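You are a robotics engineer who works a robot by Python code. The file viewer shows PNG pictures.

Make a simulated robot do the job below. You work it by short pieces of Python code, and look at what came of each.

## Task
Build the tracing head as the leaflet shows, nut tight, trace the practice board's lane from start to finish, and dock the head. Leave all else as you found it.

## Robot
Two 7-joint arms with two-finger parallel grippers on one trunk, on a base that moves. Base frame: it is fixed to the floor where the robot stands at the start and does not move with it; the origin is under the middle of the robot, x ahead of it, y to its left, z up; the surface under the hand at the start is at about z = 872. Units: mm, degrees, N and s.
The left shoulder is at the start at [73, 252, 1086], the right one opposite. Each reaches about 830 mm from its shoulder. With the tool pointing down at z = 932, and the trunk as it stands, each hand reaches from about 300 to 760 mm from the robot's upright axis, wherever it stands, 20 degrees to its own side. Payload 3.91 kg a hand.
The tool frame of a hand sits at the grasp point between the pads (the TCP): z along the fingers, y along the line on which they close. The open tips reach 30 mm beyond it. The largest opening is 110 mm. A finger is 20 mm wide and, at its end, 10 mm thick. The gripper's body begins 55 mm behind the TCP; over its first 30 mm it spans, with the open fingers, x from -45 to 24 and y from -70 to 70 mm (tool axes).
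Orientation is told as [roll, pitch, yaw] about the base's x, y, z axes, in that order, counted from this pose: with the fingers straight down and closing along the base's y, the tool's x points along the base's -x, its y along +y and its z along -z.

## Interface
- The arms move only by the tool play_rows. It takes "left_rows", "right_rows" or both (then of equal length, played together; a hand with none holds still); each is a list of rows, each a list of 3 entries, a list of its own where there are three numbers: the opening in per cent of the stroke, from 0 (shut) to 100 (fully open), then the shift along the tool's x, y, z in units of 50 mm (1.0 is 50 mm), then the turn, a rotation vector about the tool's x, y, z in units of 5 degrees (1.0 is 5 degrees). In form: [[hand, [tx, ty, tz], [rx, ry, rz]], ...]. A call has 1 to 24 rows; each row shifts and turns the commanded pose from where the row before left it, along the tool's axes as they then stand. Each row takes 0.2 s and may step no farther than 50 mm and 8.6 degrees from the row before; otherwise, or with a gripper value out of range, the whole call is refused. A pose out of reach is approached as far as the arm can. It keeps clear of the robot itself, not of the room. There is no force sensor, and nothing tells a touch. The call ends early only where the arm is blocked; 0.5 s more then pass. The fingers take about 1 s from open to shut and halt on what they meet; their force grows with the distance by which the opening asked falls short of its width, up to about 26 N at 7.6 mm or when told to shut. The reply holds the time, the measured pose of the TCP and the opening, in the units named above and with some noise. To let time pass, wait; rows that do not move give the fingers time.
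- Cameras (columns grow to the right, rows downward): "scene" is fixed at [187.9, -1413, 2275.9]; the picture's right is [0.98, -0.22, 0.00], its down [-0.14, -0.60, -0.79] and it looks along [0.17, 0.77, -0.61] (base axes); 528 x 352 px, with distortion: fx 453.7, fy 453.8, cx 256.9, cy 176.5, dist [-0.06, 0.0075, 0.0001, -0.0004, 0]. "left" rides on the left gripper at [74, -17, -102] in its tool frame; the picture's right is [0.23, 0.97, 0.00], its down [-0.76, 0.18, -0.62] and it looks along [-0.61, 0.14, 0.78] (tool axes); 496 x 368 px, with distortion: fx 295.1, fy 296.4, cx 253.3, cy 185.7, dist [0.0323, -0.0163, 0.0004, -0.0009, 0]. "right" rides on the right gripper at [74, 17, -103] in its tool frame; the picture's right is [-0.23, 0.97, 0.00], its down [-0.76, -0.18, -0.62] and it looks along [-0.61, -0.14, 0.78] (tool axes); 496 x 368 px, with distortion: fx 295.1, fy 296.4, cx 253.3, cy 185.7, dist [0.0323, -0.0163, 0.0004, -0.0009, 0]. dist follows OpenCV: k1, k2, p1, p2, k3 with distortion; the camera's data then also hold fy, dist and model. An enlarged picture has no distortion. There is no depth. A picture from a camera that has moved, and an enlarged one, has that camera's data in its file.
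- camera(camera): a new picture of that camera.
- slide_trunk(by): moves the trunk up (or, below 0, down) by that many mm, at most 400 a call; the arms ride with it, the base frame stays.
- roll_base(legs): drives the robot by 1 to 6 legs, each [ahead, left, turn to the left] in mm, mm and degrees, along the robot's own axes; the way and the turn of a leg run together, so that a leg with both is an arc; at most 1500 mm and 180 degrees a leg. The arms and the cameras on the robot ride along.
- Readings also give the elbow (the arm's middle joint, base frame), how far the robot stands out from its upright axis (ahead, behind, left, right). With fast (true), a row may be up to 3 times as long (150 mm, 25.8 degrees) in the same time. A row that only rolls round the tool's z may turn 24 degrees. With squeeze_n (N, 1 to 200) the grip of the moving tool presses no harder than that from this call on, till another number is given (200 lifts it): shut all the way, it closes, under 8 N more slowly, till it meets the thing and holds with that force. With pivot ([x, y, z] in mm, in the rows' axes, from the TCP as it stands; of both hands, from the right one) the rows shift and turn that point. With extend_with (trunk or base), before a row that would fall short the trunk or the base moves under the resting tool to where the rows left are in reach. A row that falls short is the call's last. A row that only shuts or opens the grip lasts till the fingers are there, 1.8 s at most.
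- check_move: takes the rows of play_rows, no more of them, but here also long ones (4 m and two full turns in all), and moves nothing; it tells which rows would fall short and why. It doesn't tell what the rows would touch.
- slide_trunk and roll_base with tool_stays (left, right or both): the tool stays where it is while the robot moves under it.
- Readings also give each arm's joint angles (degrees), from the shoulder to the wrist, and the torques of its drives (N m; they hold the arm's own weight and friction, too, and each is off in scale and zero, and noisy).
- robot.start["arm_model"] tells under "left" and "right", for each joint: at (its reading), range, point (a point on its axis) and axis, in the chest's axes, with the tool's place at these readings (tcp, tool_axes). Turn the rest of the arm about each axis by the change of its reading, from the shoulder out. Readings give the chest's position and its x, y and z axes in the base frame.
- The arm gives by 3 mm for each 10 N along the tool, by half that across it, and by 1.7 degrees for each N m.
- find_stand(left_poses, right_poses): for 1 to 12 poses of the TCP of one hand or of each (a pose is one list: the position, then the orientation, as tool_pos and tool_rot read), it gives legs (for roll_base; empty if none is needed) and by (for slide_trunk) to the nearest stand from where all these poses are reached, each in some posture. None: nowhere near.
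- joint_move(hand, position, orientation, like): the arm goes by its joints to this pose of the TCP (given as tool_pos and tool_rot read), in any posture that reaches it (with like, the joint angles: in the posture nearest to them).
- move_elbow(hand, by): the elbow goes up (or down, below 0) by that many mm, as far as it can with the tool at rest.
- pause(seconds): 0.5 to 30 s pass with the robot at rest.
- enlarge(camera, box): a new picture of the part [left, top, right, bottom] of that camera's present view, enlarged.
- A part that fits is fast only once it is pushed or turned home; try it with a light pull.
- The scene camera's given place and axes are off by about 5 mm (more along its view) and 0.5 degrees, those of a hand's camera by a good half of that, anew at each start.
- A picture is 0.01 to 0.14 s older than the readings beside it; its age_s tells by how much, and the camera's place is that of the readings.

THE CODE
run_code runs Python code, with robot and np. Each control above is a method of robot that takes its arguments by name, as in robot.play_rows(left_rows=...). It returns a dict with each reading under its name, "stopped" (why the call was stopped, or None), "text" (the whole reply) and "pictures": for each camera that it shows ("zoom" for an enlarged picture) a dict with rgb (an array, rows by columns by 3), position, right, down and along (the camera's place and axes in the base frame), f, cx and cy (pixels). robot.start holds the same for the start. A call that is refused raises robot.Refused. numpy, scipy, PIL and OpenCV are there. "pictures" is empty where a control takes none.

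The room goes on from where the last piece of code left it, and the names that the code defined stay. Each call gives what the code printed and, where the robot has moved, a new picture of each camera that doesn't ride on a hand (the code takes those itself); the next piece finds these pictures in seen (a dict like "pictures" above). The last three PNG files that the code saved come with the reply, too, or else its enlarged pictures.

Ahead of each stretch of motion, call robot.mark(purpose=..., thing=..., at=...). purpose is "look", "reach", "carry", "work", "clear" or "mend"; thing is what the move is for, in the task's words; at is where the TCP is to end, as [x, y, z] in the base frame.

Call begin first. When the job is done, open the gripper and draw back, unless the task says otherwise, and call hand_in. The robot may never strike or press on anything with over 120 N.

Request:
begin()

```text
The code runs in /workdir/runs/start0.
time: 0.0
left_tool_pos: [452.8, 358.2, 1176.8]
left_tool_rot: [0.0, 0.0, 0.0]
left_opening: 110.1
left_joint angles: [7.1, 130.1, 46.3, 93.6, 127.9, -101.1, 31.5]
left_joint torques: [10.52, 7.37, 6.39, -3.68, 0.0, -0.05, 0.0]
left_elbow: [185.6, 492.4, 1288.8]
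right_tool_pos: [524.2, -90.5, 1093.8]
right_tool_rot: [0.0, 0.0, 0.0]
right_opening: 110.0
right_joint angles: [130.2, 19.0, -68.6, 83.3, -83.3, 115.2, -112.5]
right_joint torques: [18.54, -1.67, 5.77, 1.92, 0.21, -0.2, -0.36]
right_elbow: [391.6, -337.4, 1150.5]
trunk travel left (down, up): [-350.0, 164.0]
robot x, y, heading: [-2.1, 3.1, 0.1]
stands out: [572.0, 306.0, 573.0, 410.0]
chest position: [55.8, 0.2, 1095.9]
chest axes: [[0.8595, 0.0, -0.5112], [0.0, 1.0, 0.0], [0.5112, 0.0, 0.8595]]
at 0 s; pictures: scene
```

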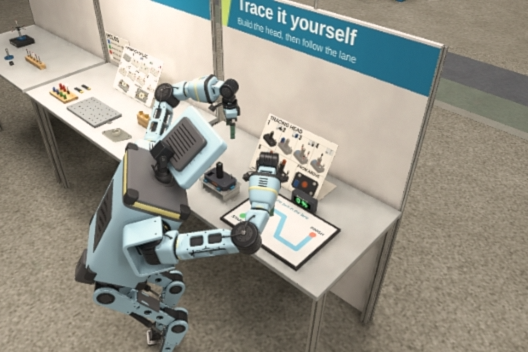

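```python
from PIL import Image
import json
def save(p,name,scale=1):
    im=Image.fromarray(p['rgb'])
    if scale!=1: im=im.resize((int(im.width*scale),int(im.height*scale)),Image.LANCZOS)
    im.save(name)
print(robot.start.keys())
print(robot.start['arm_model'])
r=robot.enlarge(camera='scene',box=[245,105,345,205]); save(r['pictures']['zoom'],'a.png')
print({k:v for k,v in r['pictures']['zoom'].items() if k!='rgb'}, r['pictures']['zoom']['rgb'].shape)
r=robot.camera(camera='left'); save(r['pictures']['left'],'b.png',2)
print({k:v for k,v in r['pictures']['left'].items() if k!='rgb'})
r=robot.camera(camera='right'); save(r['pictures']['right'],'c.png',2)
print({k:v for k,v in r['pictures']['right'].items() if k!='rgb'})
```

```text
dict_keys(['stopped', 'text', 'time', 'left_tool_pos', 'left_tool_rot', 'left_opening', 'left_joint angles', 'left_joint torques', 'left_elbow', 'right_tool_pos', 'right_tool_rot', 'right_opening', 'right_joint angles', 'right_joint torques', 'right_elbow', 'trunk travel left (down, up)', 'robot x, y, heading', 'stands out', 'chest position', 'chest axes', 'pictures', 'arm_model'])
{'left': {'at': [7.14, 130.09, 46.3, 93.56, 127.92, -101.13, 31.49], 'range': [[-66.0, 170.0], [-23.0, 147.0], [-147.0, 147.0], [2.0, 144.0], [-164.0, 164.0], [-115.0, 115.0], [-172.0, 172.0]], 'point': [[20.0, 182.0, 0.0], [20.0, 252.0, 0.0], [12.0, 328.4, 63.8], [11.9, 492.6, 231.7], [71.6, 464.3, 310.4], [201.2, 357.3, 434.4], [229.4, 357.3, 387.2]], 'axis': [[0.0, -1.0, 0.0], [0.9922, 0.0, 0.1243], [0.08, -0.7651, -0.639], [0.7831, 0.4449, -0.4346], [-0.6205, 0.5122, -0.5938], [-0.4485, -0.8529, -0.2671], [-0.5114, -0.0002, 0.8594]], 'slides': [False, False, False, False, False, False, False], 'tcp': [298.4, 357.4, 271.1], 'tool_axes': [[-0.8593, -0.0005, -0.5114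], [-0.0005, 1.0, -0.0001], [0.5114, 0.0002, -0.8594]]}, 'right': {'at': [130.16, 18.99, -68.55, 83.32, -83.34, 115.16, -112.5], 'range': [[-66.0, 170.0], [-23.0, 147.0], [-147.0, 147.0], [2.0, 144.0], [-164.0, 164.0], [-115.0, 115.0], [-172.0, 172.0]], 'point': [[20.0, -182.0, 0.0], [20.0, -252.0, 0.0], [92.2, -284.5, 60.9], [260.4, -333.9, 217.2], [289.8, -264.4, 287.0], [306.4, -89.7, 400.4], [334.6, -89.7, 353.1]], 'axis': [[0.0, -1.0, 0.0], [0.6449, 0.0, -0.7642], [0.7227, -0.3254, 0.6098], [-0.6912, -0.3457, 0.6346], [0.0798, 0.8363, 0.5425], [-0.7935, 0.3826, -0.4732], [0.5121, -0.0001, -0.8589]], 'slides': [False, False, False, False, False, False, False], 'tcp': [403.7, -89.8, 237.2], 'tool_axes': [[-0.8589, -0.0001, -0.5121], [-0.0001, 1.0, -0.0002], [0.5121, -0.0001, -0.8589]]}}
{'position': array([  187.9, -1413. ,  2275.9]), 'right': array([ 0.9752, -0.2213,  0.    ]), 'down': array([-0.136 , -0.5994, -0.7888]), 'along': array([ 0.1746,  0.7693, -0.6146]), 'f': 1600.8, 'cx': 128.8, 'cy': 253.2, 'age_s': 0.03} (354, 528, 3)
{'position': array([ 379. ,  341.3, 1278.7]), 'right': array([-2.262e-01,  9.740e-01,  7.000e-04]), 'down': array([0.7612, 0.1763, 0.6241]), 'along': array([ 0.6077,  0.1417, -0.7814]), 'f': 295.1, 'cx': 253.3, 'cy': 185.7, 'fy': 296.4, 'dist': array([ 0.0323, -0.0163,  0.0004, -0.0009,  0.    ]), 'model': 'radial', 'age_s': 0.031}
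{'position': array([ 450. ,  -72.3, 1194.6]), 'right': array([ 2.258e-01,  9.742e-01, -3.000e-04]), 'down': array([ 0.7607, -0.1761,  0.6247]), 'along': array([ 0.6085, -0.1412, -0.7809]), 'f': 295.1, 'cx': 253.3, 'cy': 185.7, 'fy': 296.4, 'dist': array([ 0.0323, -0.0163,  0.0004, -0.0009,  0.    ]), 'model': 'radial', 'age_s': 0.041}
at 0 s; pictures: a.png, b.png, c.png
```

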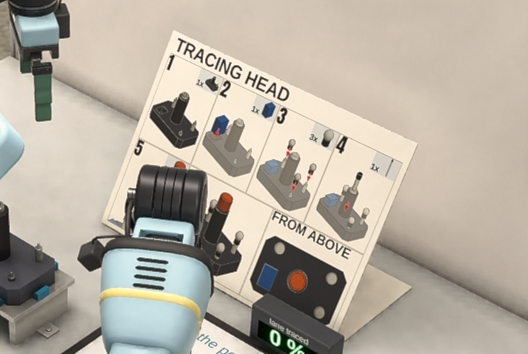

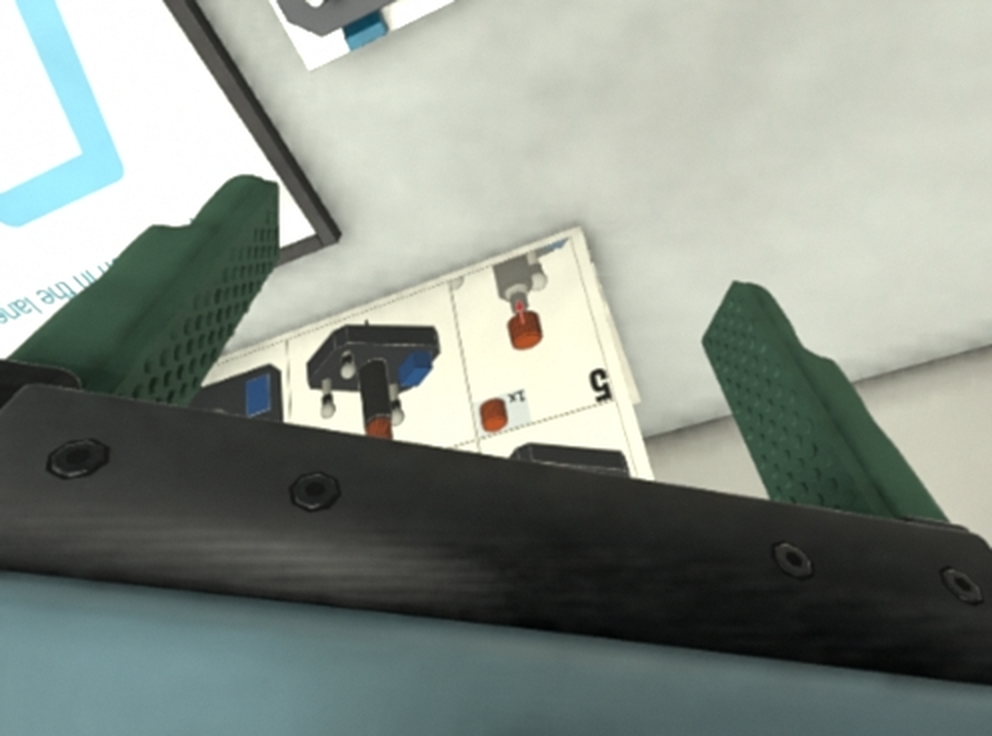

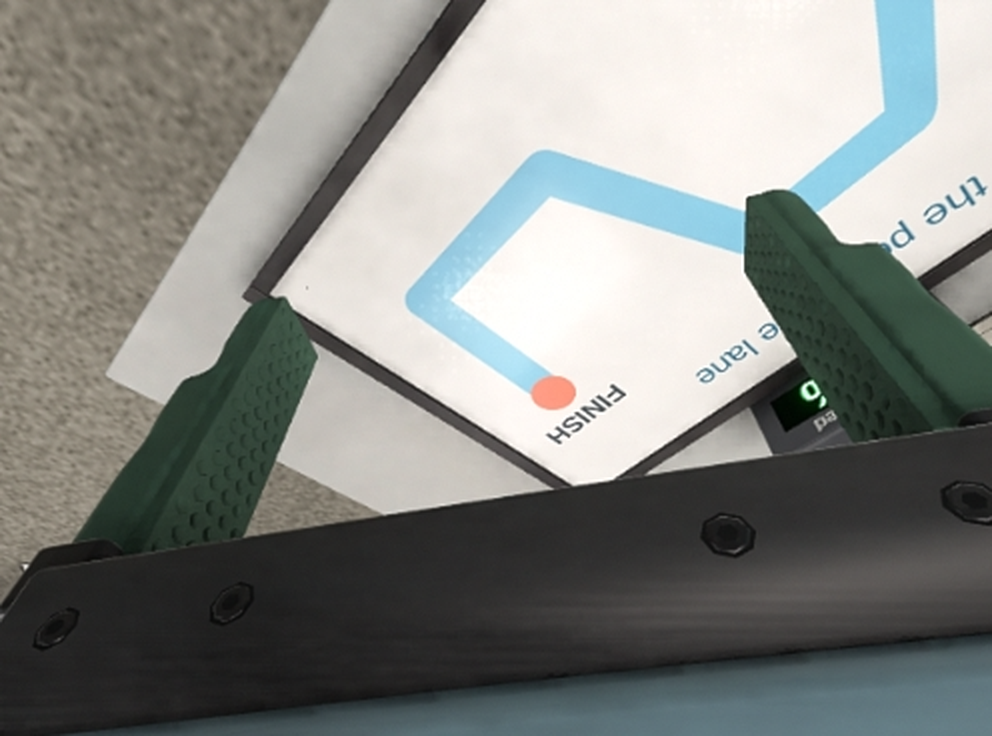

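```python
def zoom(cam,box,name,scale=2):
    r=robot.enlarge(camera=cam,box=box); p=r['pictures']['zoom']; save(p,name,scale); return p
z1=zoom('scene',[250,110,340,170],'a.png')
z2=zoom('scene',[180,150,270,210],'b.png')
z3=zoom('scene',[30,50,195,160],'c.png')
```

```text
at 0 s; pictures: a.png, b.png, c.png
```

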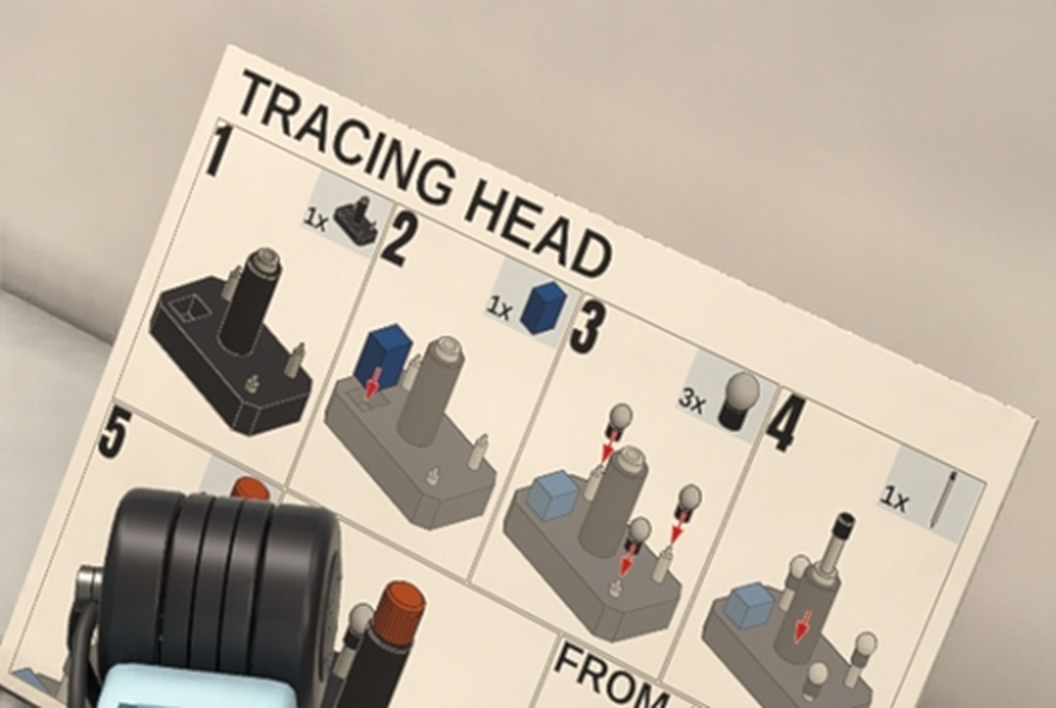

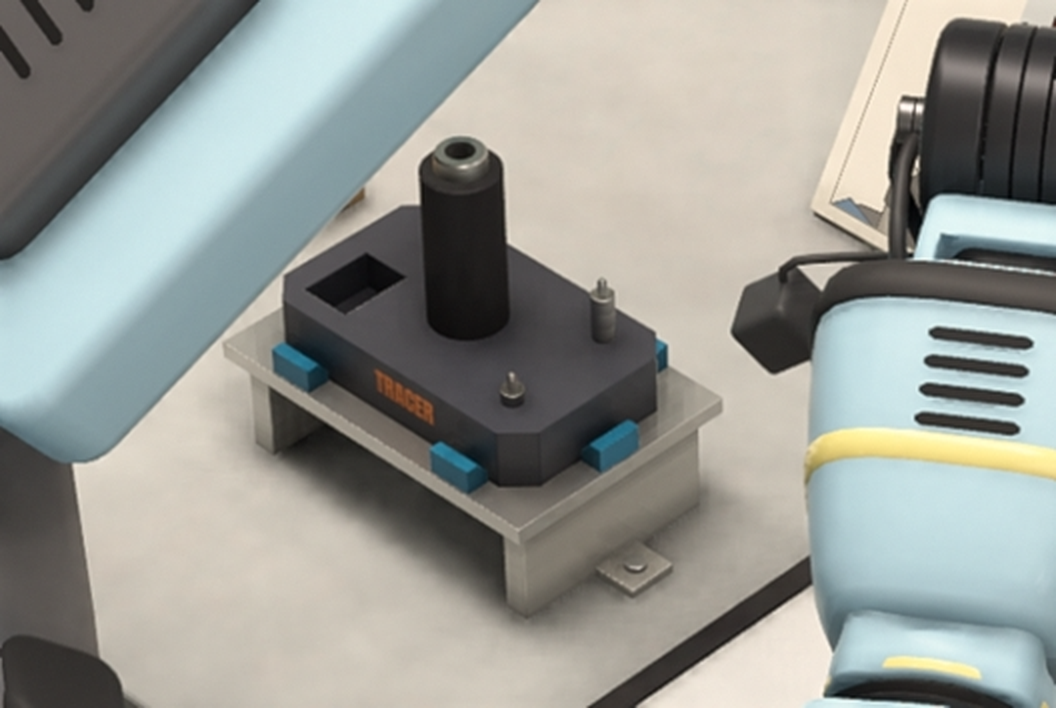

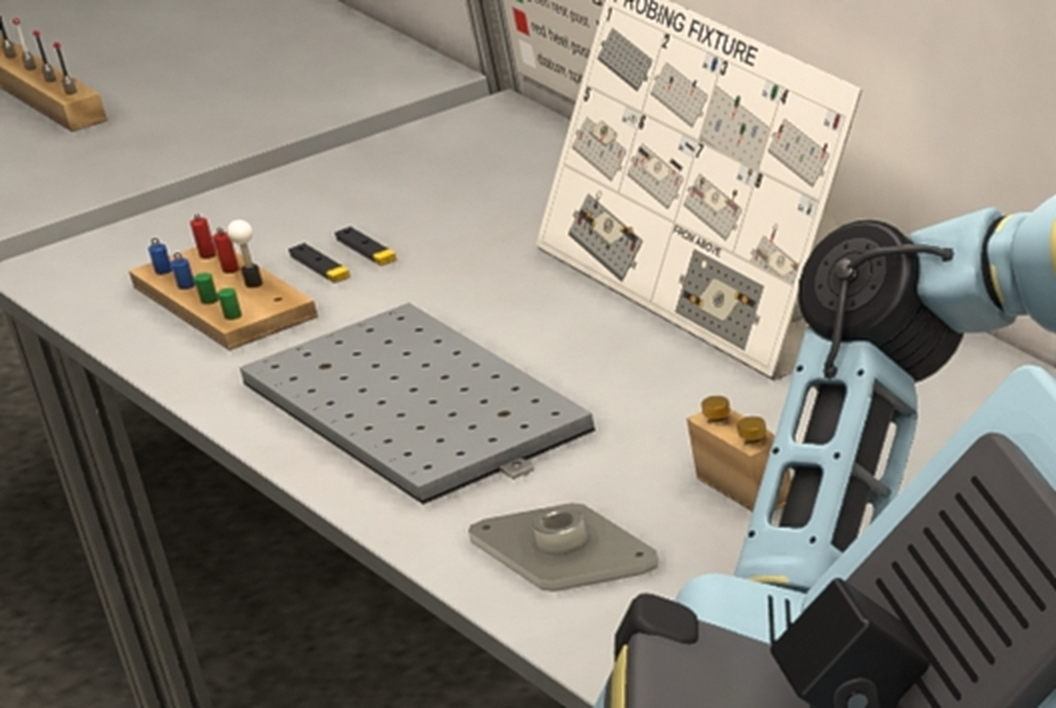

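```python
import cv2
from scipy.spatial.transform import Rotation as Rot
def ray(p,u,v):
    f=p['f']; fy=p.get('fy',f)
    if 'dist' in p and p['dist'] is not None:
        K=np.array([[f,0,p['cx']],[0,fy,p['cy']],[0,0,1.]])
        x,y=cv2.undistortPoints(np.array([[[u,v]]],float),K,np.array(p['dist'],float))[0,0]
    else: x=(u-p['cx'])/f; y=(v-p['cy'])/fy
    d=np.array(p['along'])+x*np.array(p['right'])+y*np.array(p['down'])
    return np.array(p['position'],float),d/np.linalg.norm(d)
def onz(p,u,v,z,s=1):
    if s!=1: u=(u+.5)/s-.5; v=(v+.5)/s-.5
    o,d=ray(p,u,v); return o+d*(z-o[2])/d[2]
def proj(p,X,s=1):
    X=np.atleast_2d(np.array(X,float))-p['position']
    c=np.stack([X@p['right'],X@p['down'],X@p['along']],1)
    f=p['f']; K=np.array([[f,0,p['cx']],[0,p.get('fy',f),p['cy']],[0,0,1.]])
    d=np.array(p['dist'],float) if 'dist' in p else np.zeros(5)
    uv=cv2.projectPoints(c,np.zeros(3),np.zeros(3),K,d)[0][:,0]
    return (uv+.5)*s-.5
def tri(obs):
    A=np.zeros((3,3));b=np.zeros(3); rs=[]
    for p,u,v,s in obs:
        o,d=ray(p,(u+.5)/s-.5,(v+.5)/s-.5); M=np.eye(3)-np.outer(d,d); A+=M;b+=M@o; rs.append((o,M))
    X=np.linalg.solve(A,b); return X,[round(float(np.linalg.norm(M@(X-o))),2) for o,M in rs]
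np.set_printoptions(precision=1,suppress=True)
S0=robot.start['pictures']['scene']
for n,(u,v) in dict(tblFR=(314,298),tblBR=(401,213),tblFL=(27,91),brdFR=(296,270),brdBR=(341,230),brdFL=(220,218)).items(): print(n,onz(S0,u,v,872))
print('dock foot',onz(z2,527,615,872,2),onz(z2,700,503,872,2),onz(z2,272,453,872,2))
print('tray corner',onz(z2,362,205,872,2))
z4=zoom('scene',[210,170,350,275],'a.png')
z5=zoom('scene',[130,70,260,170],'b.png')
z6=zoom('scene',[260,150,340,215],'c.png')
```

```text
tblFR [ 631.7 -428.4  872. ]
tblBR [1171.7  -68.   872. ]
tblFL [-726.9 1611.5  872. ]
brdFR [ 604.6 -282.3  872. ]
brdBR [ 861.9 -109.5  872. ]
brdFL [357.1  84.2 872. ]
dock foot [396.5 186.  872. ] [477.4 239.2 872. ] [310.2 310.3 872. ]
tray corner [371.3 473.  872. ]
at 0 s; pictures: a.png, b.png, c.png
```

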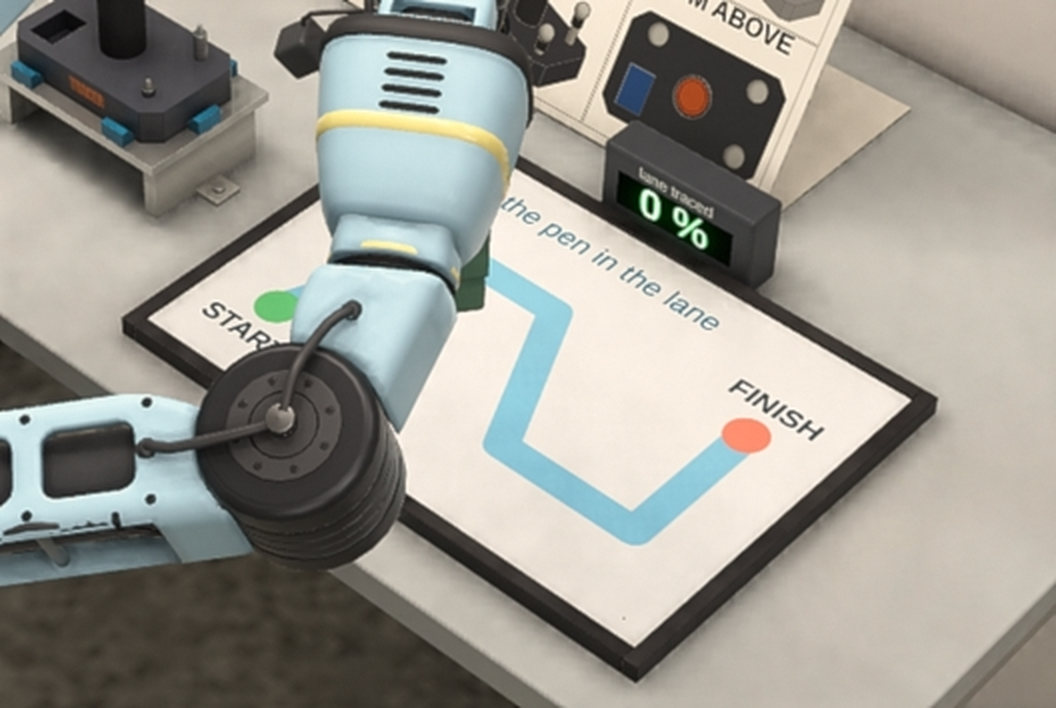

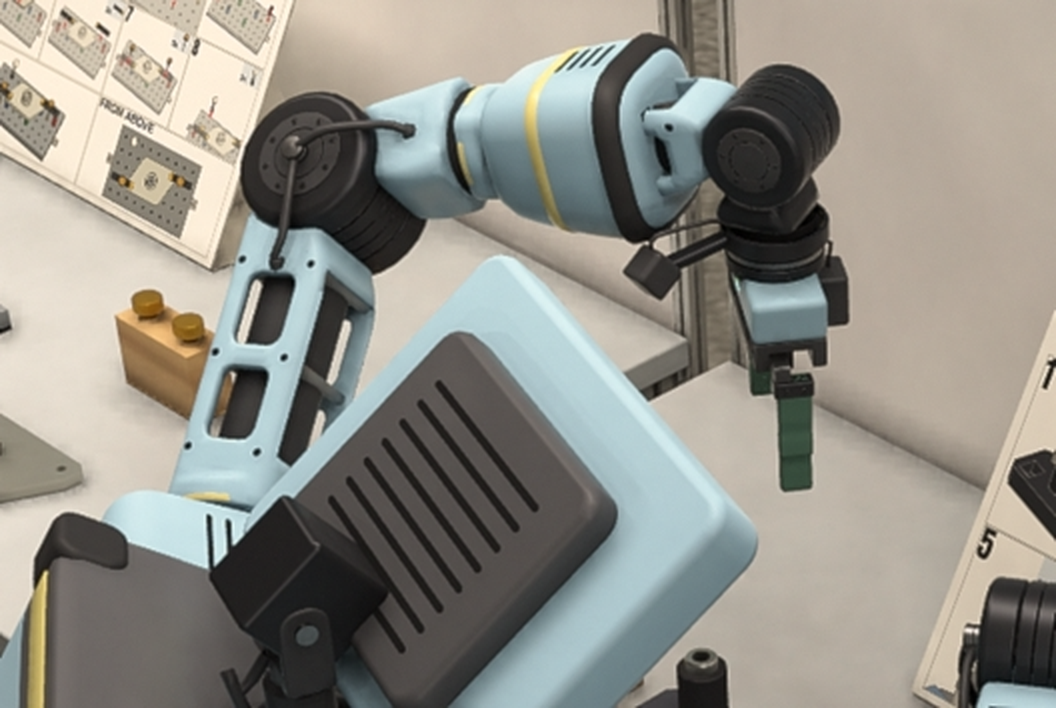

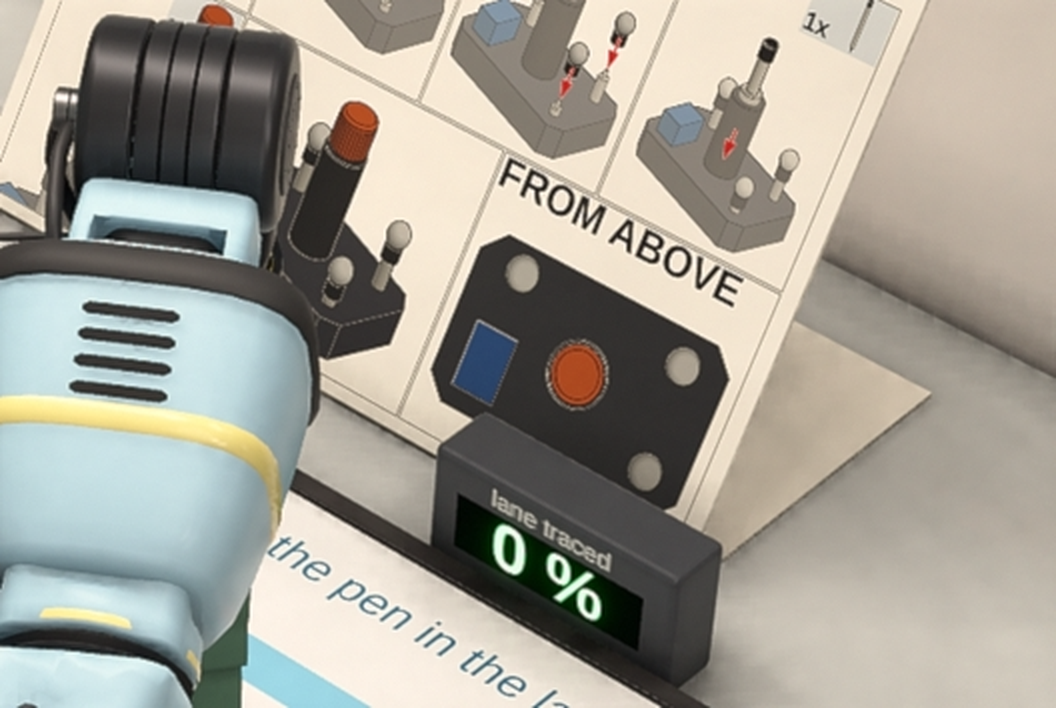

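```python
R0=np.diag([-1.,1,-1])
def Rm(rpy): return Rot.from_euler('xyz',rpy,degrees=True).as_matrix()@R0
def rpy_of(R): return Rot.from_matrix(R@R0.T).as_euler('xyz',degrees=True)
CMD={h:[np.array(robot.start[h+'_tool_pos'],float),Rm(robot.start[h+'_tool_rot']),100.] for h in('left','right')}
LAST=robot.start
TH=33.7
A=np.array([np.cos(np.radians(TH)),np.sin(np.radians(TH)),0]); L=np.array([-A[1],A[0],0]); Z=np.array([0,0,1.])
def mkrows(h,poses,start=None):
    p,R,g=start or CMD[h]; rows=[]
    for q,Q,gg in poses:
        t=R.T@(q-p)/50; w=Rot.from_matrix(R.T@Q).as_rotvec(degrees=True)/5
        rows.append([float(np.clip(gg,0,100)),[float(x) for x in t],[float(x) for x in w]]); p,R=q,Q
    return rows
def seg(a,b,n=None,v=40,w=7.5,ease=True):
    p,R,g=a; q,Q,gg=b
    rv=Rot.from_matrix(R.T@Q).as_rotvec()
    k=1.25 if ease else 1
    if n is None: n=max(1,int(np.ceil(k*max(np.linalg.norm(q-p)/v,np.degrees(np.linalg.norm(rv))/w))))
    out=[]
    for i in range(1,n+1):
        s=i/n
        if ease: s=0.5*s+0.5*(3*s*s-2*s**3)
        out.append([p+(q-p)*s,R@Rot.from_rotvec(rv*s).as_matrix(),g+(gg-g)*min(1,s*1.3)])
    return out
def P(pos,rpy,g):  # g in mm
    rpy=np.array(rpy,float)
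    return [np.array(pos,float),rpy if rpy.shape==(3,3) else Rm(rpy),g/1.1]
def show(r,hs=('left','right')):
    print('t',r['time'],'stopped',r['stopped'])
    for h in hs: print(h,r[h+'_tool_pos'],r[h+'_tool_rot'],'open',r[h+'_opening'],'| cmd',CMD[h][0],rpy_of(CMD[h][1]),'\n   q',r[h+'_joint angles'],'tau',r[h+'_joint torques'],'elbow',r[h+'_elbow'])
def play(h,poses,quiet=False,**kw):
    global LAST
    for i in range(0,len(poses),24):
        ch=poses[i:i+24]
        r=robot.play_rows(**{h+'_rows':mkrows(h,ch)},**kw); LAST=r
        CMD[h]=[ch[-1][0].copy(),ch[-1][1].copy(),ch[-1][2]]
        if r['stopped']:
            print(r['text']); CMD[h]=[np.array(r[h+'_tool_pos'],float),Rm(r[h+'_tool_rot']),ch[-1][2]]; break
    if not quiet: show(r,(h,))
    return r
def check(h,poses,start=None):
    r=robot.check_move(**{h+'_rows':mkrows(h,poses,start)}); print(r['text']); return r
def cam(h,name=None,s=2):
    p=robot.camera(camera=h)['pictures'][h]
    if name: save(p,name,s)
    return p
ps=seg(CMD['left'],P([290,470,1130],[0,0,34],60))
print(len(ps)); check('left',ps)
```

```text
7
every row is in reach
at 0 s; pictures: scene
```

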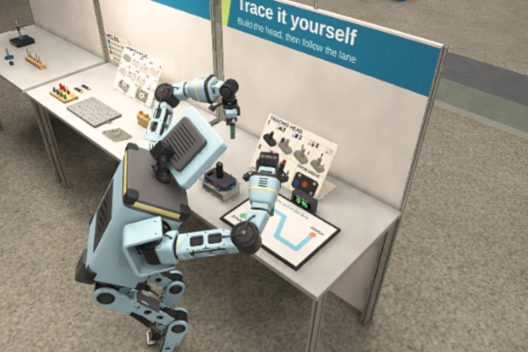

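```python
def T(a,l,z): return a*A+l*L+z*Z
def al(X): X=np.array(X,float); return np.stack([X@A,X@L,X[...,2]],-1)
tgt=T(460,215,1120); print(tgt)
ps=seg(CMD['left'],P(tgt,[0,0,TH],70))
r=check('left',ps)
if 'every row' in r['text']:
    robot.mark(purpose='reach',thing='parts of the tracing head',at=list(tgt))
    play('left',ps)
    L1=cam('left','a.png')
```

```text
[ 263.4  434.1 1120. ]
every row is in reach
t 2.2 stopped None
left [259.4, 432.1, 1118.4] [0.2, -0.1, 33.9] open 70.4 | cmd [ 263.4  434.1 1120. ] [ 0.   0.  33.7] 
   q [80.4, 106.2, -9.6, 126.9, 125.7, -114.4, 70.1] tau [1.68, 7.58, 5.87, -3.03, 0.03, -0.13, -0.04] elbow [22.7, 573.8, 1167.7]
at 2 s; pictures: scene, a.png
```

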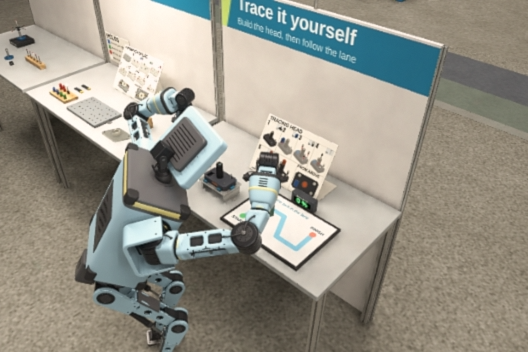

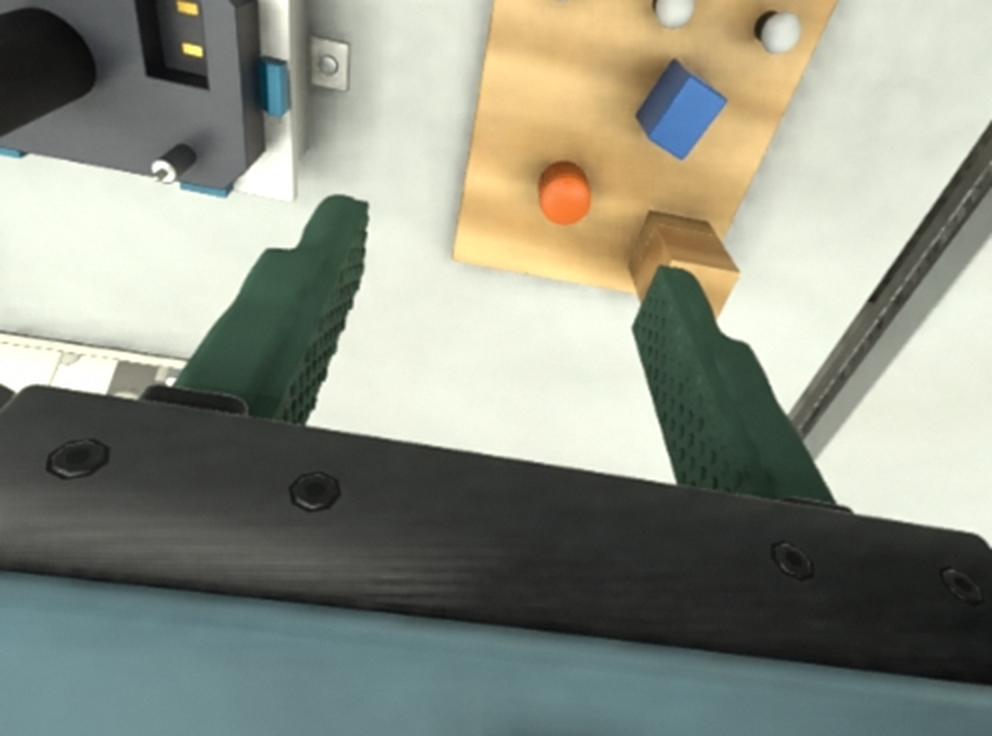

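```python
a1=zoom('left',[220,0,420,160],'a.png')
a2=zoom('left',[0,0,180,120],'b.png')
print(a1['rgb'].shape,a2['rgb'].shape)
for n,(u,v,z) in dict(rackFR=(455,260,884),nut=(565,200,910),blue=(690,112,925),m1=(675,8,915),m2=(780,32,915),stand=(690,270,950)).items(): print(n,al(onz(L1,u,v,z,2)),onz(L1,u,v,z,2))
print(LAST['text'])
s1=zoom('scene',[180,150,270,210],'c.png')
```

```text
(369, 496, 3) (369, 496, 3)
rackFR [565.  208.8 884. ] [354.2 487.2 884. ]
nut [501.7 260.  910. ] [273.1 494.7 910. ]
blue [441.8 302.1 925. ] [199.9 496.4 925. ]
m1 [405.3 281.  915. ] [181.3 458.7 915. ]
m2 [403.3 330.8 915. ] [152. 499. 915.]
stand [507.7 325.4 950. ] [241.8 552.4 950. ]
time: 2.2
left_tool_pos: [259.4, 432.1, 1118.4]
left_tool_rot: [0.2, -0.1, 33.9]
left_opening: 70.4
left_joint angles: [80.4, 106.2, -9.6, 126.9, 125.7, -114.4, 70.1]
left_joint torques: [1.68, 7.58, 5.87, -3.03, 0.03, -0.13, -0.04]
left_elbow: [22.7, 573.8, 1167.7]
right_tool_pos: [524.5, -90.5, 1093.8]
right_tool_rot: [0.0, 0.0, 0.0]
right_opening: 110.0
right_joint angles: [130.2, 19.0, -68.5, 83.3, -83.3, 115.2, -112.5]
right_joint torques: [18.34, -2.39, 6.0, 1.7, 0.23, -0.21, -0.37]
right_elbow: [391.6, -337.4, 1150.5]
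left joints allow a turn about the tool's z of: [240.0, -130.0]
trunk travel left (down, up): [-350.0, 164.0]
robot x, y, heading: [-2.1, 3.1, 0.1]
stands out: [573.0, 306.0, 649.0, 410.0]
chest position: [56.1, 0.2, 1095.6]
chest axes: [[0.8592, 0.0, -0.5117], [0.0, 1.0, 0.0], [0.5117, 0.0, 0.8592]]
at 2 s; pictures: a.png, b.png, c.png
```

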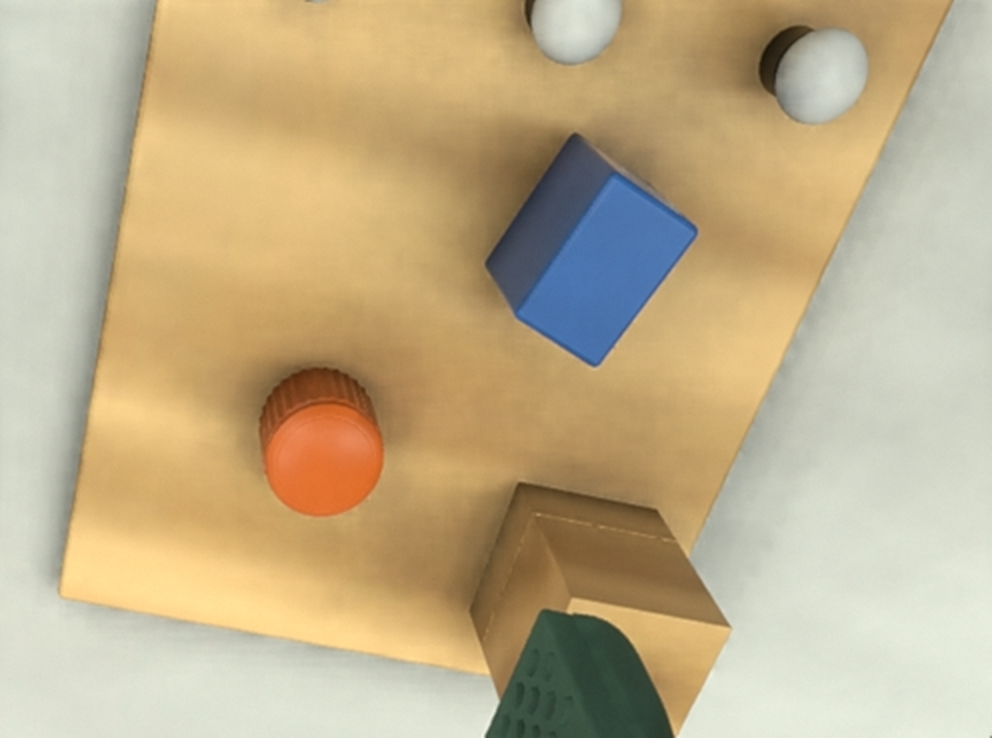

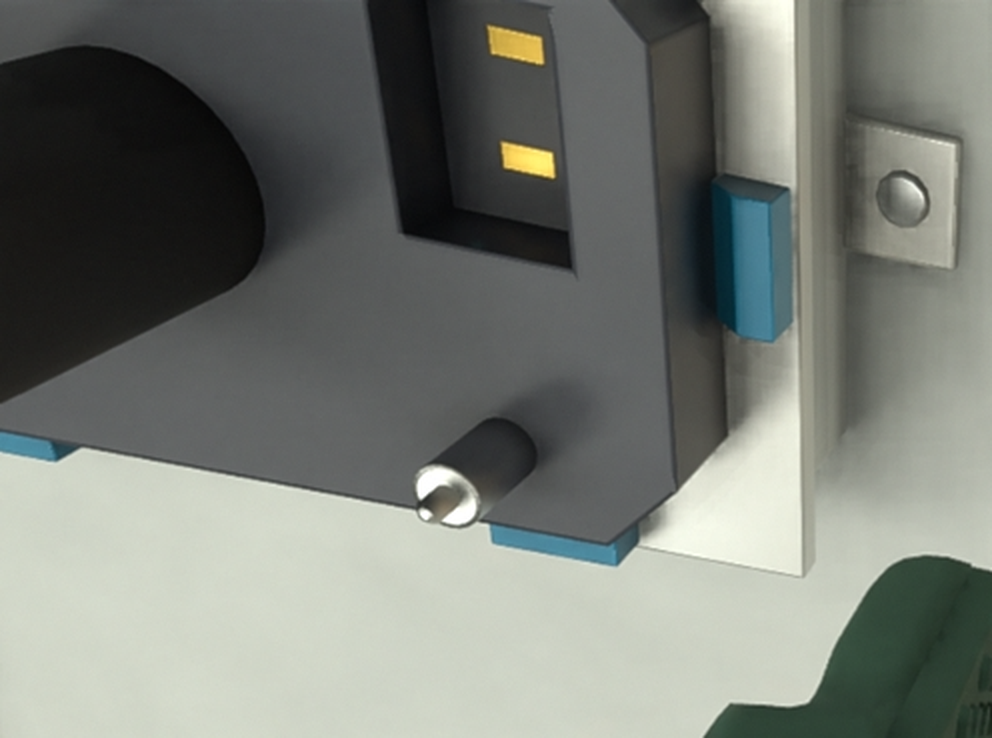

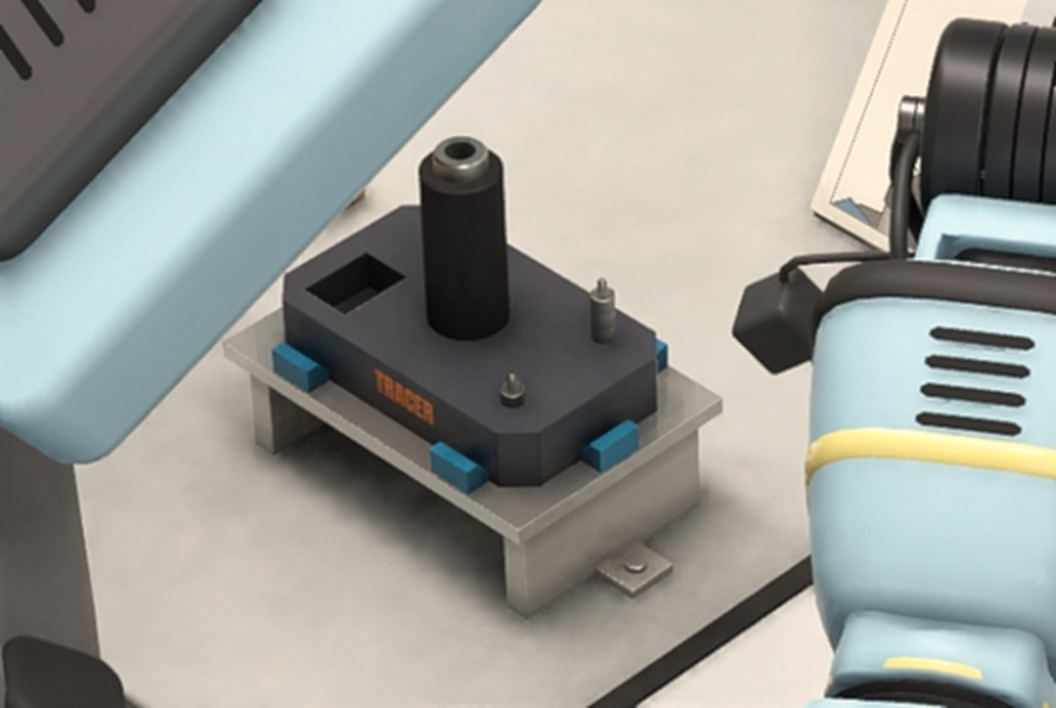

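```python
from scipy.optimize import least_squares
AM=robot.start['arm_model']
def fk(h,q,cp,cR):
    m=AM[h]; R=np.eye(3); t=np.zeros(3); pts=[]
    for i in range(7):
        ax=np.array(m['axis'][i]); ax/=np.linalg.norm(ax); pt=np.array(m['point'][i])
        pts.append(cp+cR@(R@pt+t))
        Ri=Rot.from_rotvec(ax*np.radians(q[i]-m['at'][i])).as_matrix()
        t=R@(pt-Ri@pt)+t; R=R@Ri
    return cp+cR@(R@np.array(m['tcp'])+t), cR@R@np.array(m['tool_axes']).T, pts
cp=np.array(LAST['chest position']); cR=np.array(LAST['chest axes']).T
p,R,pts=fk('left',LAST['left_joint angles'],cp,cR); print(p,rpy_of(R),pts[1],pts[3])
def ik(h,pos,R,cp,cR,q0):
    rg=np.array(AM[h]['range']); mid=rg.mean(1); hw=(rg[:,1]-rg[:,0])/2
    def f(q):
        p,Q,_=fk(h,q,cp,cR)
        return np.r_[(p-pos),Rot.from_matrix(Q@R.T).as_rotvec(degrees=True)*3,2*((q-mid)/hw)**5]
    s=least_squares(f,np.clip(q0,rg[:,0]+1,rg[:,1]-1),bounds=(rg[:,0],rg[:,1]))
    return s.x,np.linalg.norm(s.fun[:6]),np.min(np.minimum(s.x-rg[:,0],rg[:,1]-s.x))
tests=dict(bat=(T(442,302,915),TH-25),batup=(T(442,302,1050),TH-25),batpl=(T(470,60,965),TH),m=(T(403,331,905),TH),m2=(T(405,231,1030),TH),post=(T(445,-40,990),TH),pen=(T(508,325,1150),TH),penpl=(T(480,10,1200),TH),nut=(T(480,10,1050),TH))
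for hd,dz in((0,0),(0,120),(TH,0),(TH,120)):
    Rz=Rot.from_euler('z',hd,degrees=True).as_matrix(); print('heading',hd,dz)
    for n,(pos,yaw) in tests.items():
        q,e,mg=ik('left',pos,Rm([0,0,yaw]),Rz@cp+dz*Z,Rz@cR,np.array(LAST['left_joint angles']))
        print('  ',n,q.round(),round(e,1),round(mg))
print(robot.find_stand(left_poses=[list(p)+[0,0,y] for p,y in tests.values()])['text'])
```

```text
[ 259.5  432.  1116.6] [ 0.3  0.  33.9] [  73.3  252.2 1085.4] [  25.4  573.2 1165. ]
heading 0 0
   bat [102. 129. -76. 140.  97. -80.  20.] 0.1 4
   batup [ 95. 132. -46. 132. 119. -96.  17.] 0.0 12
   batpl [136.  75. -91. 136. 102. -96.  95.] 0.0 8
   m [110. 139. -84. 143.  94. -83.  38.] 0.1 1
   m2 [ 91. 127. -38. 144. 123. -92.  59.] 2.8 0
   post [140.  53. -93. 128. 107. -93. 108.] 0.0 16
   pen [  73.  133.  -27.  107.  127. -101.   29.] 0.0 14
   penpl [  10.  133.   55.  104.  136. -101.   81.] 0.0 14
   nut [ -3. 124.  53. 123. 121. -86.  90.] 0.0 21
heading 0 120
   bat [ 71. 121. -83. 137.  78. -47.  31.] 0.0 7
   batup [102. 130. -73. 140. 100. -83.  20.] 0.1 4
   batpl [114.  75. -93. 136.  81. -84.  96.] 0.0 8
   m [ 60. 126. -87. 139.  72. -34.  58.] 0.0 5
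   m2 [ 89. 121. -65. 144. 104. -77.  58.] 28.5 0
   post [124.  54. -99. 131.  87. -84. 110.] 0.0 13
   pen [ 85. 128. -48. 121. 114. -90.  35.] 0.0 19
   penpl [  1. 125.  53. 120. 125. -89.  88.] 0.0 22
   nut [132.  65. -96. 131.  97. -90.  99.] 0.0 13
heading 33.7 0
   bat [130.  64. -97. 120.  94. -89.  31.] 0.0 24
   batup [ -7. 125.  52. 113. 118. -87.  23.] 0.0 22
   batpl [136.  23. -96. 103. 104. -87.  79.] 0.0 28
   m [127.  73. -95. 127.  92. -90.  54.] 0.0 17
   m2 [-16. 128.  65. 123. 117. -85.  64.] 0.0 19
   post [-47. 147.  90. 118. 100. -67.  85.] 100.6 0
   pen [ -8. 135.  57.  86. 124. -99.  33.] 0.0 12
   penpl [-22. 147.  90. 100. 123. -80.  71.] 96.4 0
   nut [-39. 147.  90. 109. 108. -76.  77.] 76.3 0
heading 33.7 120
   bat [109.  63. -94. 117.  78. -80.  31.] 0.0 27
   batup [132.  64. -97. 120.  96. -90.  31.] 0.0 24
   batpl [ 122.   23. -100.  104.   89.  -80.   81.] 0.0 35
   m [102.  71. -90. 124.  75. -79.  54.] 0.0 20
   m2 [130.  56. -98. 129.  94. -87.  72.] 0.0 15
   post [125.   7. -99.  96.  93. -81.  88.] 0.0 30
   pen [145.  56. -99.  99. 105. -99.  43.] 0.0 16
   penpl [-35. 147.  90. 108. 112. -77.  76.] 79.0 0
   nut [132.  14. -98.  96. 100. -84.  80.] 0.0 31
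legs: []
by: -100.0
at 2 s; pictures: scene
```

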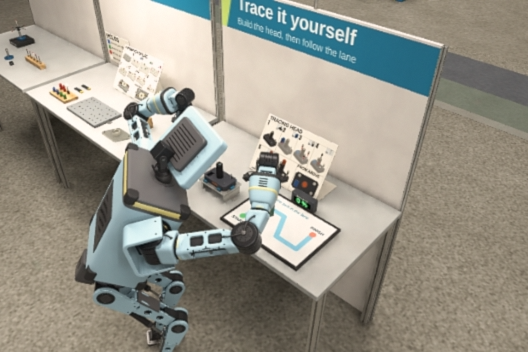

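```python
for n,(s,l) in dict(pFL=((367,254),(577,275)),pFR=((405,276),(400,233)),cFL=((400,205),(675,490)),cNL=((285,272),(647,42))).items():
    X,e=tri([(s1,*s,2),(a2,*l,2)]); print(n,al(X),e)
def vert(p,base,u,v,s=2):
    o,d=ray(p,(u+.5)/s-.5,(v+.5)/s-.5); t=((base-o)[:2]@d[:2])/(d[:2]@d[:2]); return o+t*d
b=onz(s1,527,615,872,2); print('foot',al(b)); print('deck under',al(vert(s1,b,524,545)))
for zt in(945,950):
    c=onz(s1,468,315,zt,2); print('barrel',al(c),al(vert(s1,c,462,170)),al(vert(s1,c,461,151)))
    for n,(u,v,u2,v2) in dict(pN=(513,399,511,372),pF=(603,336,602,279)).items():
        c=onz(s1,u,v,zt,2); print(n,al(c),al(vert(s1,c,u2,v2)))
    for u,v in((285,272),(283,298),(497,433),(540,433),(657,360),(655,331),(400,205)): print('  corner',al(onz(s1,u,v,zt,2)))
```

```text
pFL [484.5  87.7 941.2] [5.3, 5.3]
pFR [483.5  62.7 943.6] [5.11, 5.11]
cFL [516.2 101.9 941.7] [5.24, 5.24]
cNL [449.3 100.4 944.8] [6.37, 6.37]
foot [433.  -65.2 872. ]
deck under [433.3 -65.5 908.8]
barrel [488.6  24.1 945. ] [ 489.5   23.2 1018.2] [ 489.6   23.2 1027.6]
pN [463.8 -29.  945. ] [463.7 -28.9 958.8]
pF [516.8 -25.8 945. ] [517.3 -26.2 974.1]
  corner [456.3  99.8 945. ]
  corner [444.2  87.2 945. ]
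  corner [444.8 -40.1 945. ]
  corner [456.5 -52.5 945. ]
  corner [520.9 -52.8 945. ]
  corner [533.6 -38.7 945. ]
  corner [519.9  99.7 945. ]
barrel [484.4  19.2 950. ] [ 485.3   18.3 1022.9] [ 485.4   18.3 1032.3]
pN [459.7 -33.7 950. ] [459.6 -33.6 963.7]
pF [512.5 -30.5 950. ] [512.9 -30.9 979. ]
  corner [452.3  94.6 950. ]
  corner [440.2  82.1 950. ]
  corner [440.7 -44.8 950. ]
  corner [452.4 -57.1 950. ]
  corner [516.6 -57.4 950. ]
  corner [529.2 -43.3 950. ]
  corner [515.6  94.5 950. ]
at 2 s; pictures: none, as the robot has not moved
```

```python
robot.mark(purpose='reach',thing='parts of the tracing head',at=list(CMD['left'][0]))
r=robot.slide_trunk(by=120,tool_stays='both'); print(r['text'])
if not r['stopped']:
    r=robot.roll_base(legs=[[0,0,TH]],tool_stays='both'); print(r['text'])
LAST=r
L2=cam('left','a.png')
```

```text
time: 4.8
left_tool_pos: [259.5, 431.2, 1117.2]
left_tool_rot: [0.0, 0.1, 33.8]
left_opening: 70.4
left_joint angles: [75.1, 105.7, -42.4, 135.1, 107.4, -95.3, 67.6]
left_joint torques: [3.57, 6.77, 6.5, -1.59, 0.09, -0.07, -0.04]
left_elbow: [-14.5, 577.8, 1269.5]
right_tool_pos: [523.9, -88.8, 1092.2]
right_tool_rot: [0.0, 0.1, 0.0]
right_opening: 110.0
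right_joint angles: [108.3, 20.9, -79.0, 83.5, -90.6, 101.3, -117.4]
right_joint torques: [19.93, -1.38, 6.73, 2.66, 0.28, -0.13, -0.3]
right_elbow: [360.5, -342.7, 1223.9]
trunk travel left (down, up): [-470.0, 44.0]
robot x, y, heading: [-2.1, 3.1, 0.1]
stands out: [575.0, 280.0, 652.0, 415.0]
chest position: [19.6, -0.1, 1219.4]
chest axes: [[0.9534, 0.0, -0.3018], [0.0, 1.0, 0.0], [0.3018, 0.0, 0.9534]]
time: 10.1
left_tool_pos: [256.3, 433.8, 1117.0]
left_tool_rot: [0.1, 0.0, 34.0]
left_opening: 70.4
left_joint angles: [95.0, 40.5, -58.1, 106.6, 87.6, -115.6, 62.8]
left_joint torques: [15.26, 0.29, 7.6, 0.85, 0.11, 0.02, -0.09]
left_elbow: [-0.1, 541.8, 1174.5]
right_tool_pos: [524.1, -86.1, 1095.0]
right_tool_rot: [-0.2, -0.2, 0.7]
right_opening: 110.0
right_joint angles: [102.4, 73.4, -72.2, 119.9, -84.6, 102.3, -99.7]
right_joint torques: [10.58, -1.19, 5.73, 1.42, 0.27, -0.18, -0.31]
right_elbow: [445.7, -378.0, 1218.4]
trunk travel left (down, up): [-471.0, 43.0]
robot x, y, heading: [-1.0, 1.8, 34.3]
stands out: [506.0, 280.0, 526.0, 634.0]
chest position: [13.8, 9.6, 1221.7]
chest axes: [[0.7917, 0.5365, -0.2924], [-0.561, 0.8278, 0.0], [0.242, 0.164, 0.9563]]
at 10 s; pictures: scene, a.png
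```

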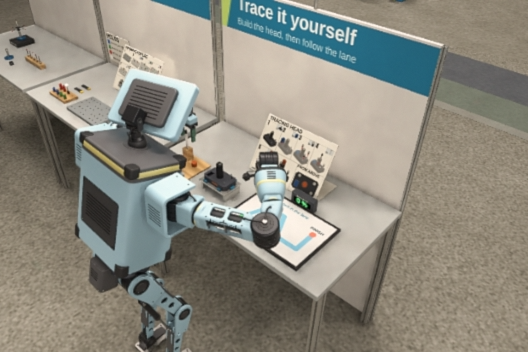

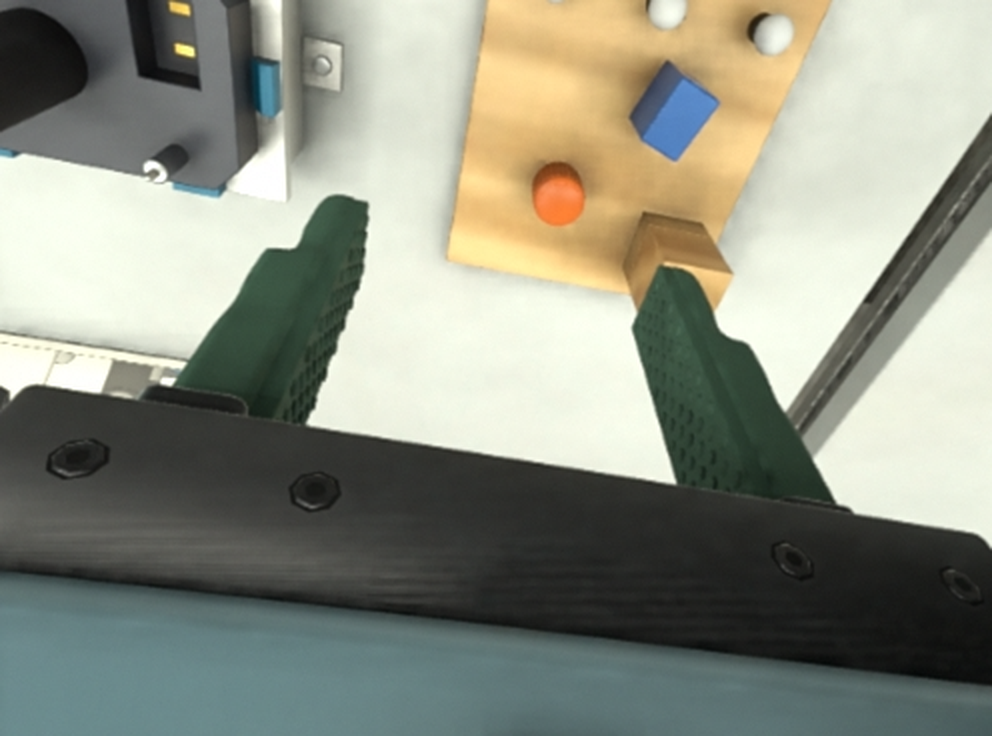

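```python
s2=zoom('scene',[150,128,238,187],'a.png')
s3=zoom('scene',[150,100,238,159],'b.png')
a3=zoom('left',[220,0,420,160],'c.png')
a4=zoom('left',[0,0,180,120],'d.png')
s2b=zoom('scene',[172,140,216,184],'d.png')
import os; os.remove('d.png')
print(s2['f'],s2b['f'])
```

```text
2710.1 3646.1
at 10 s; pictures: a.png, b.png, c.png
```

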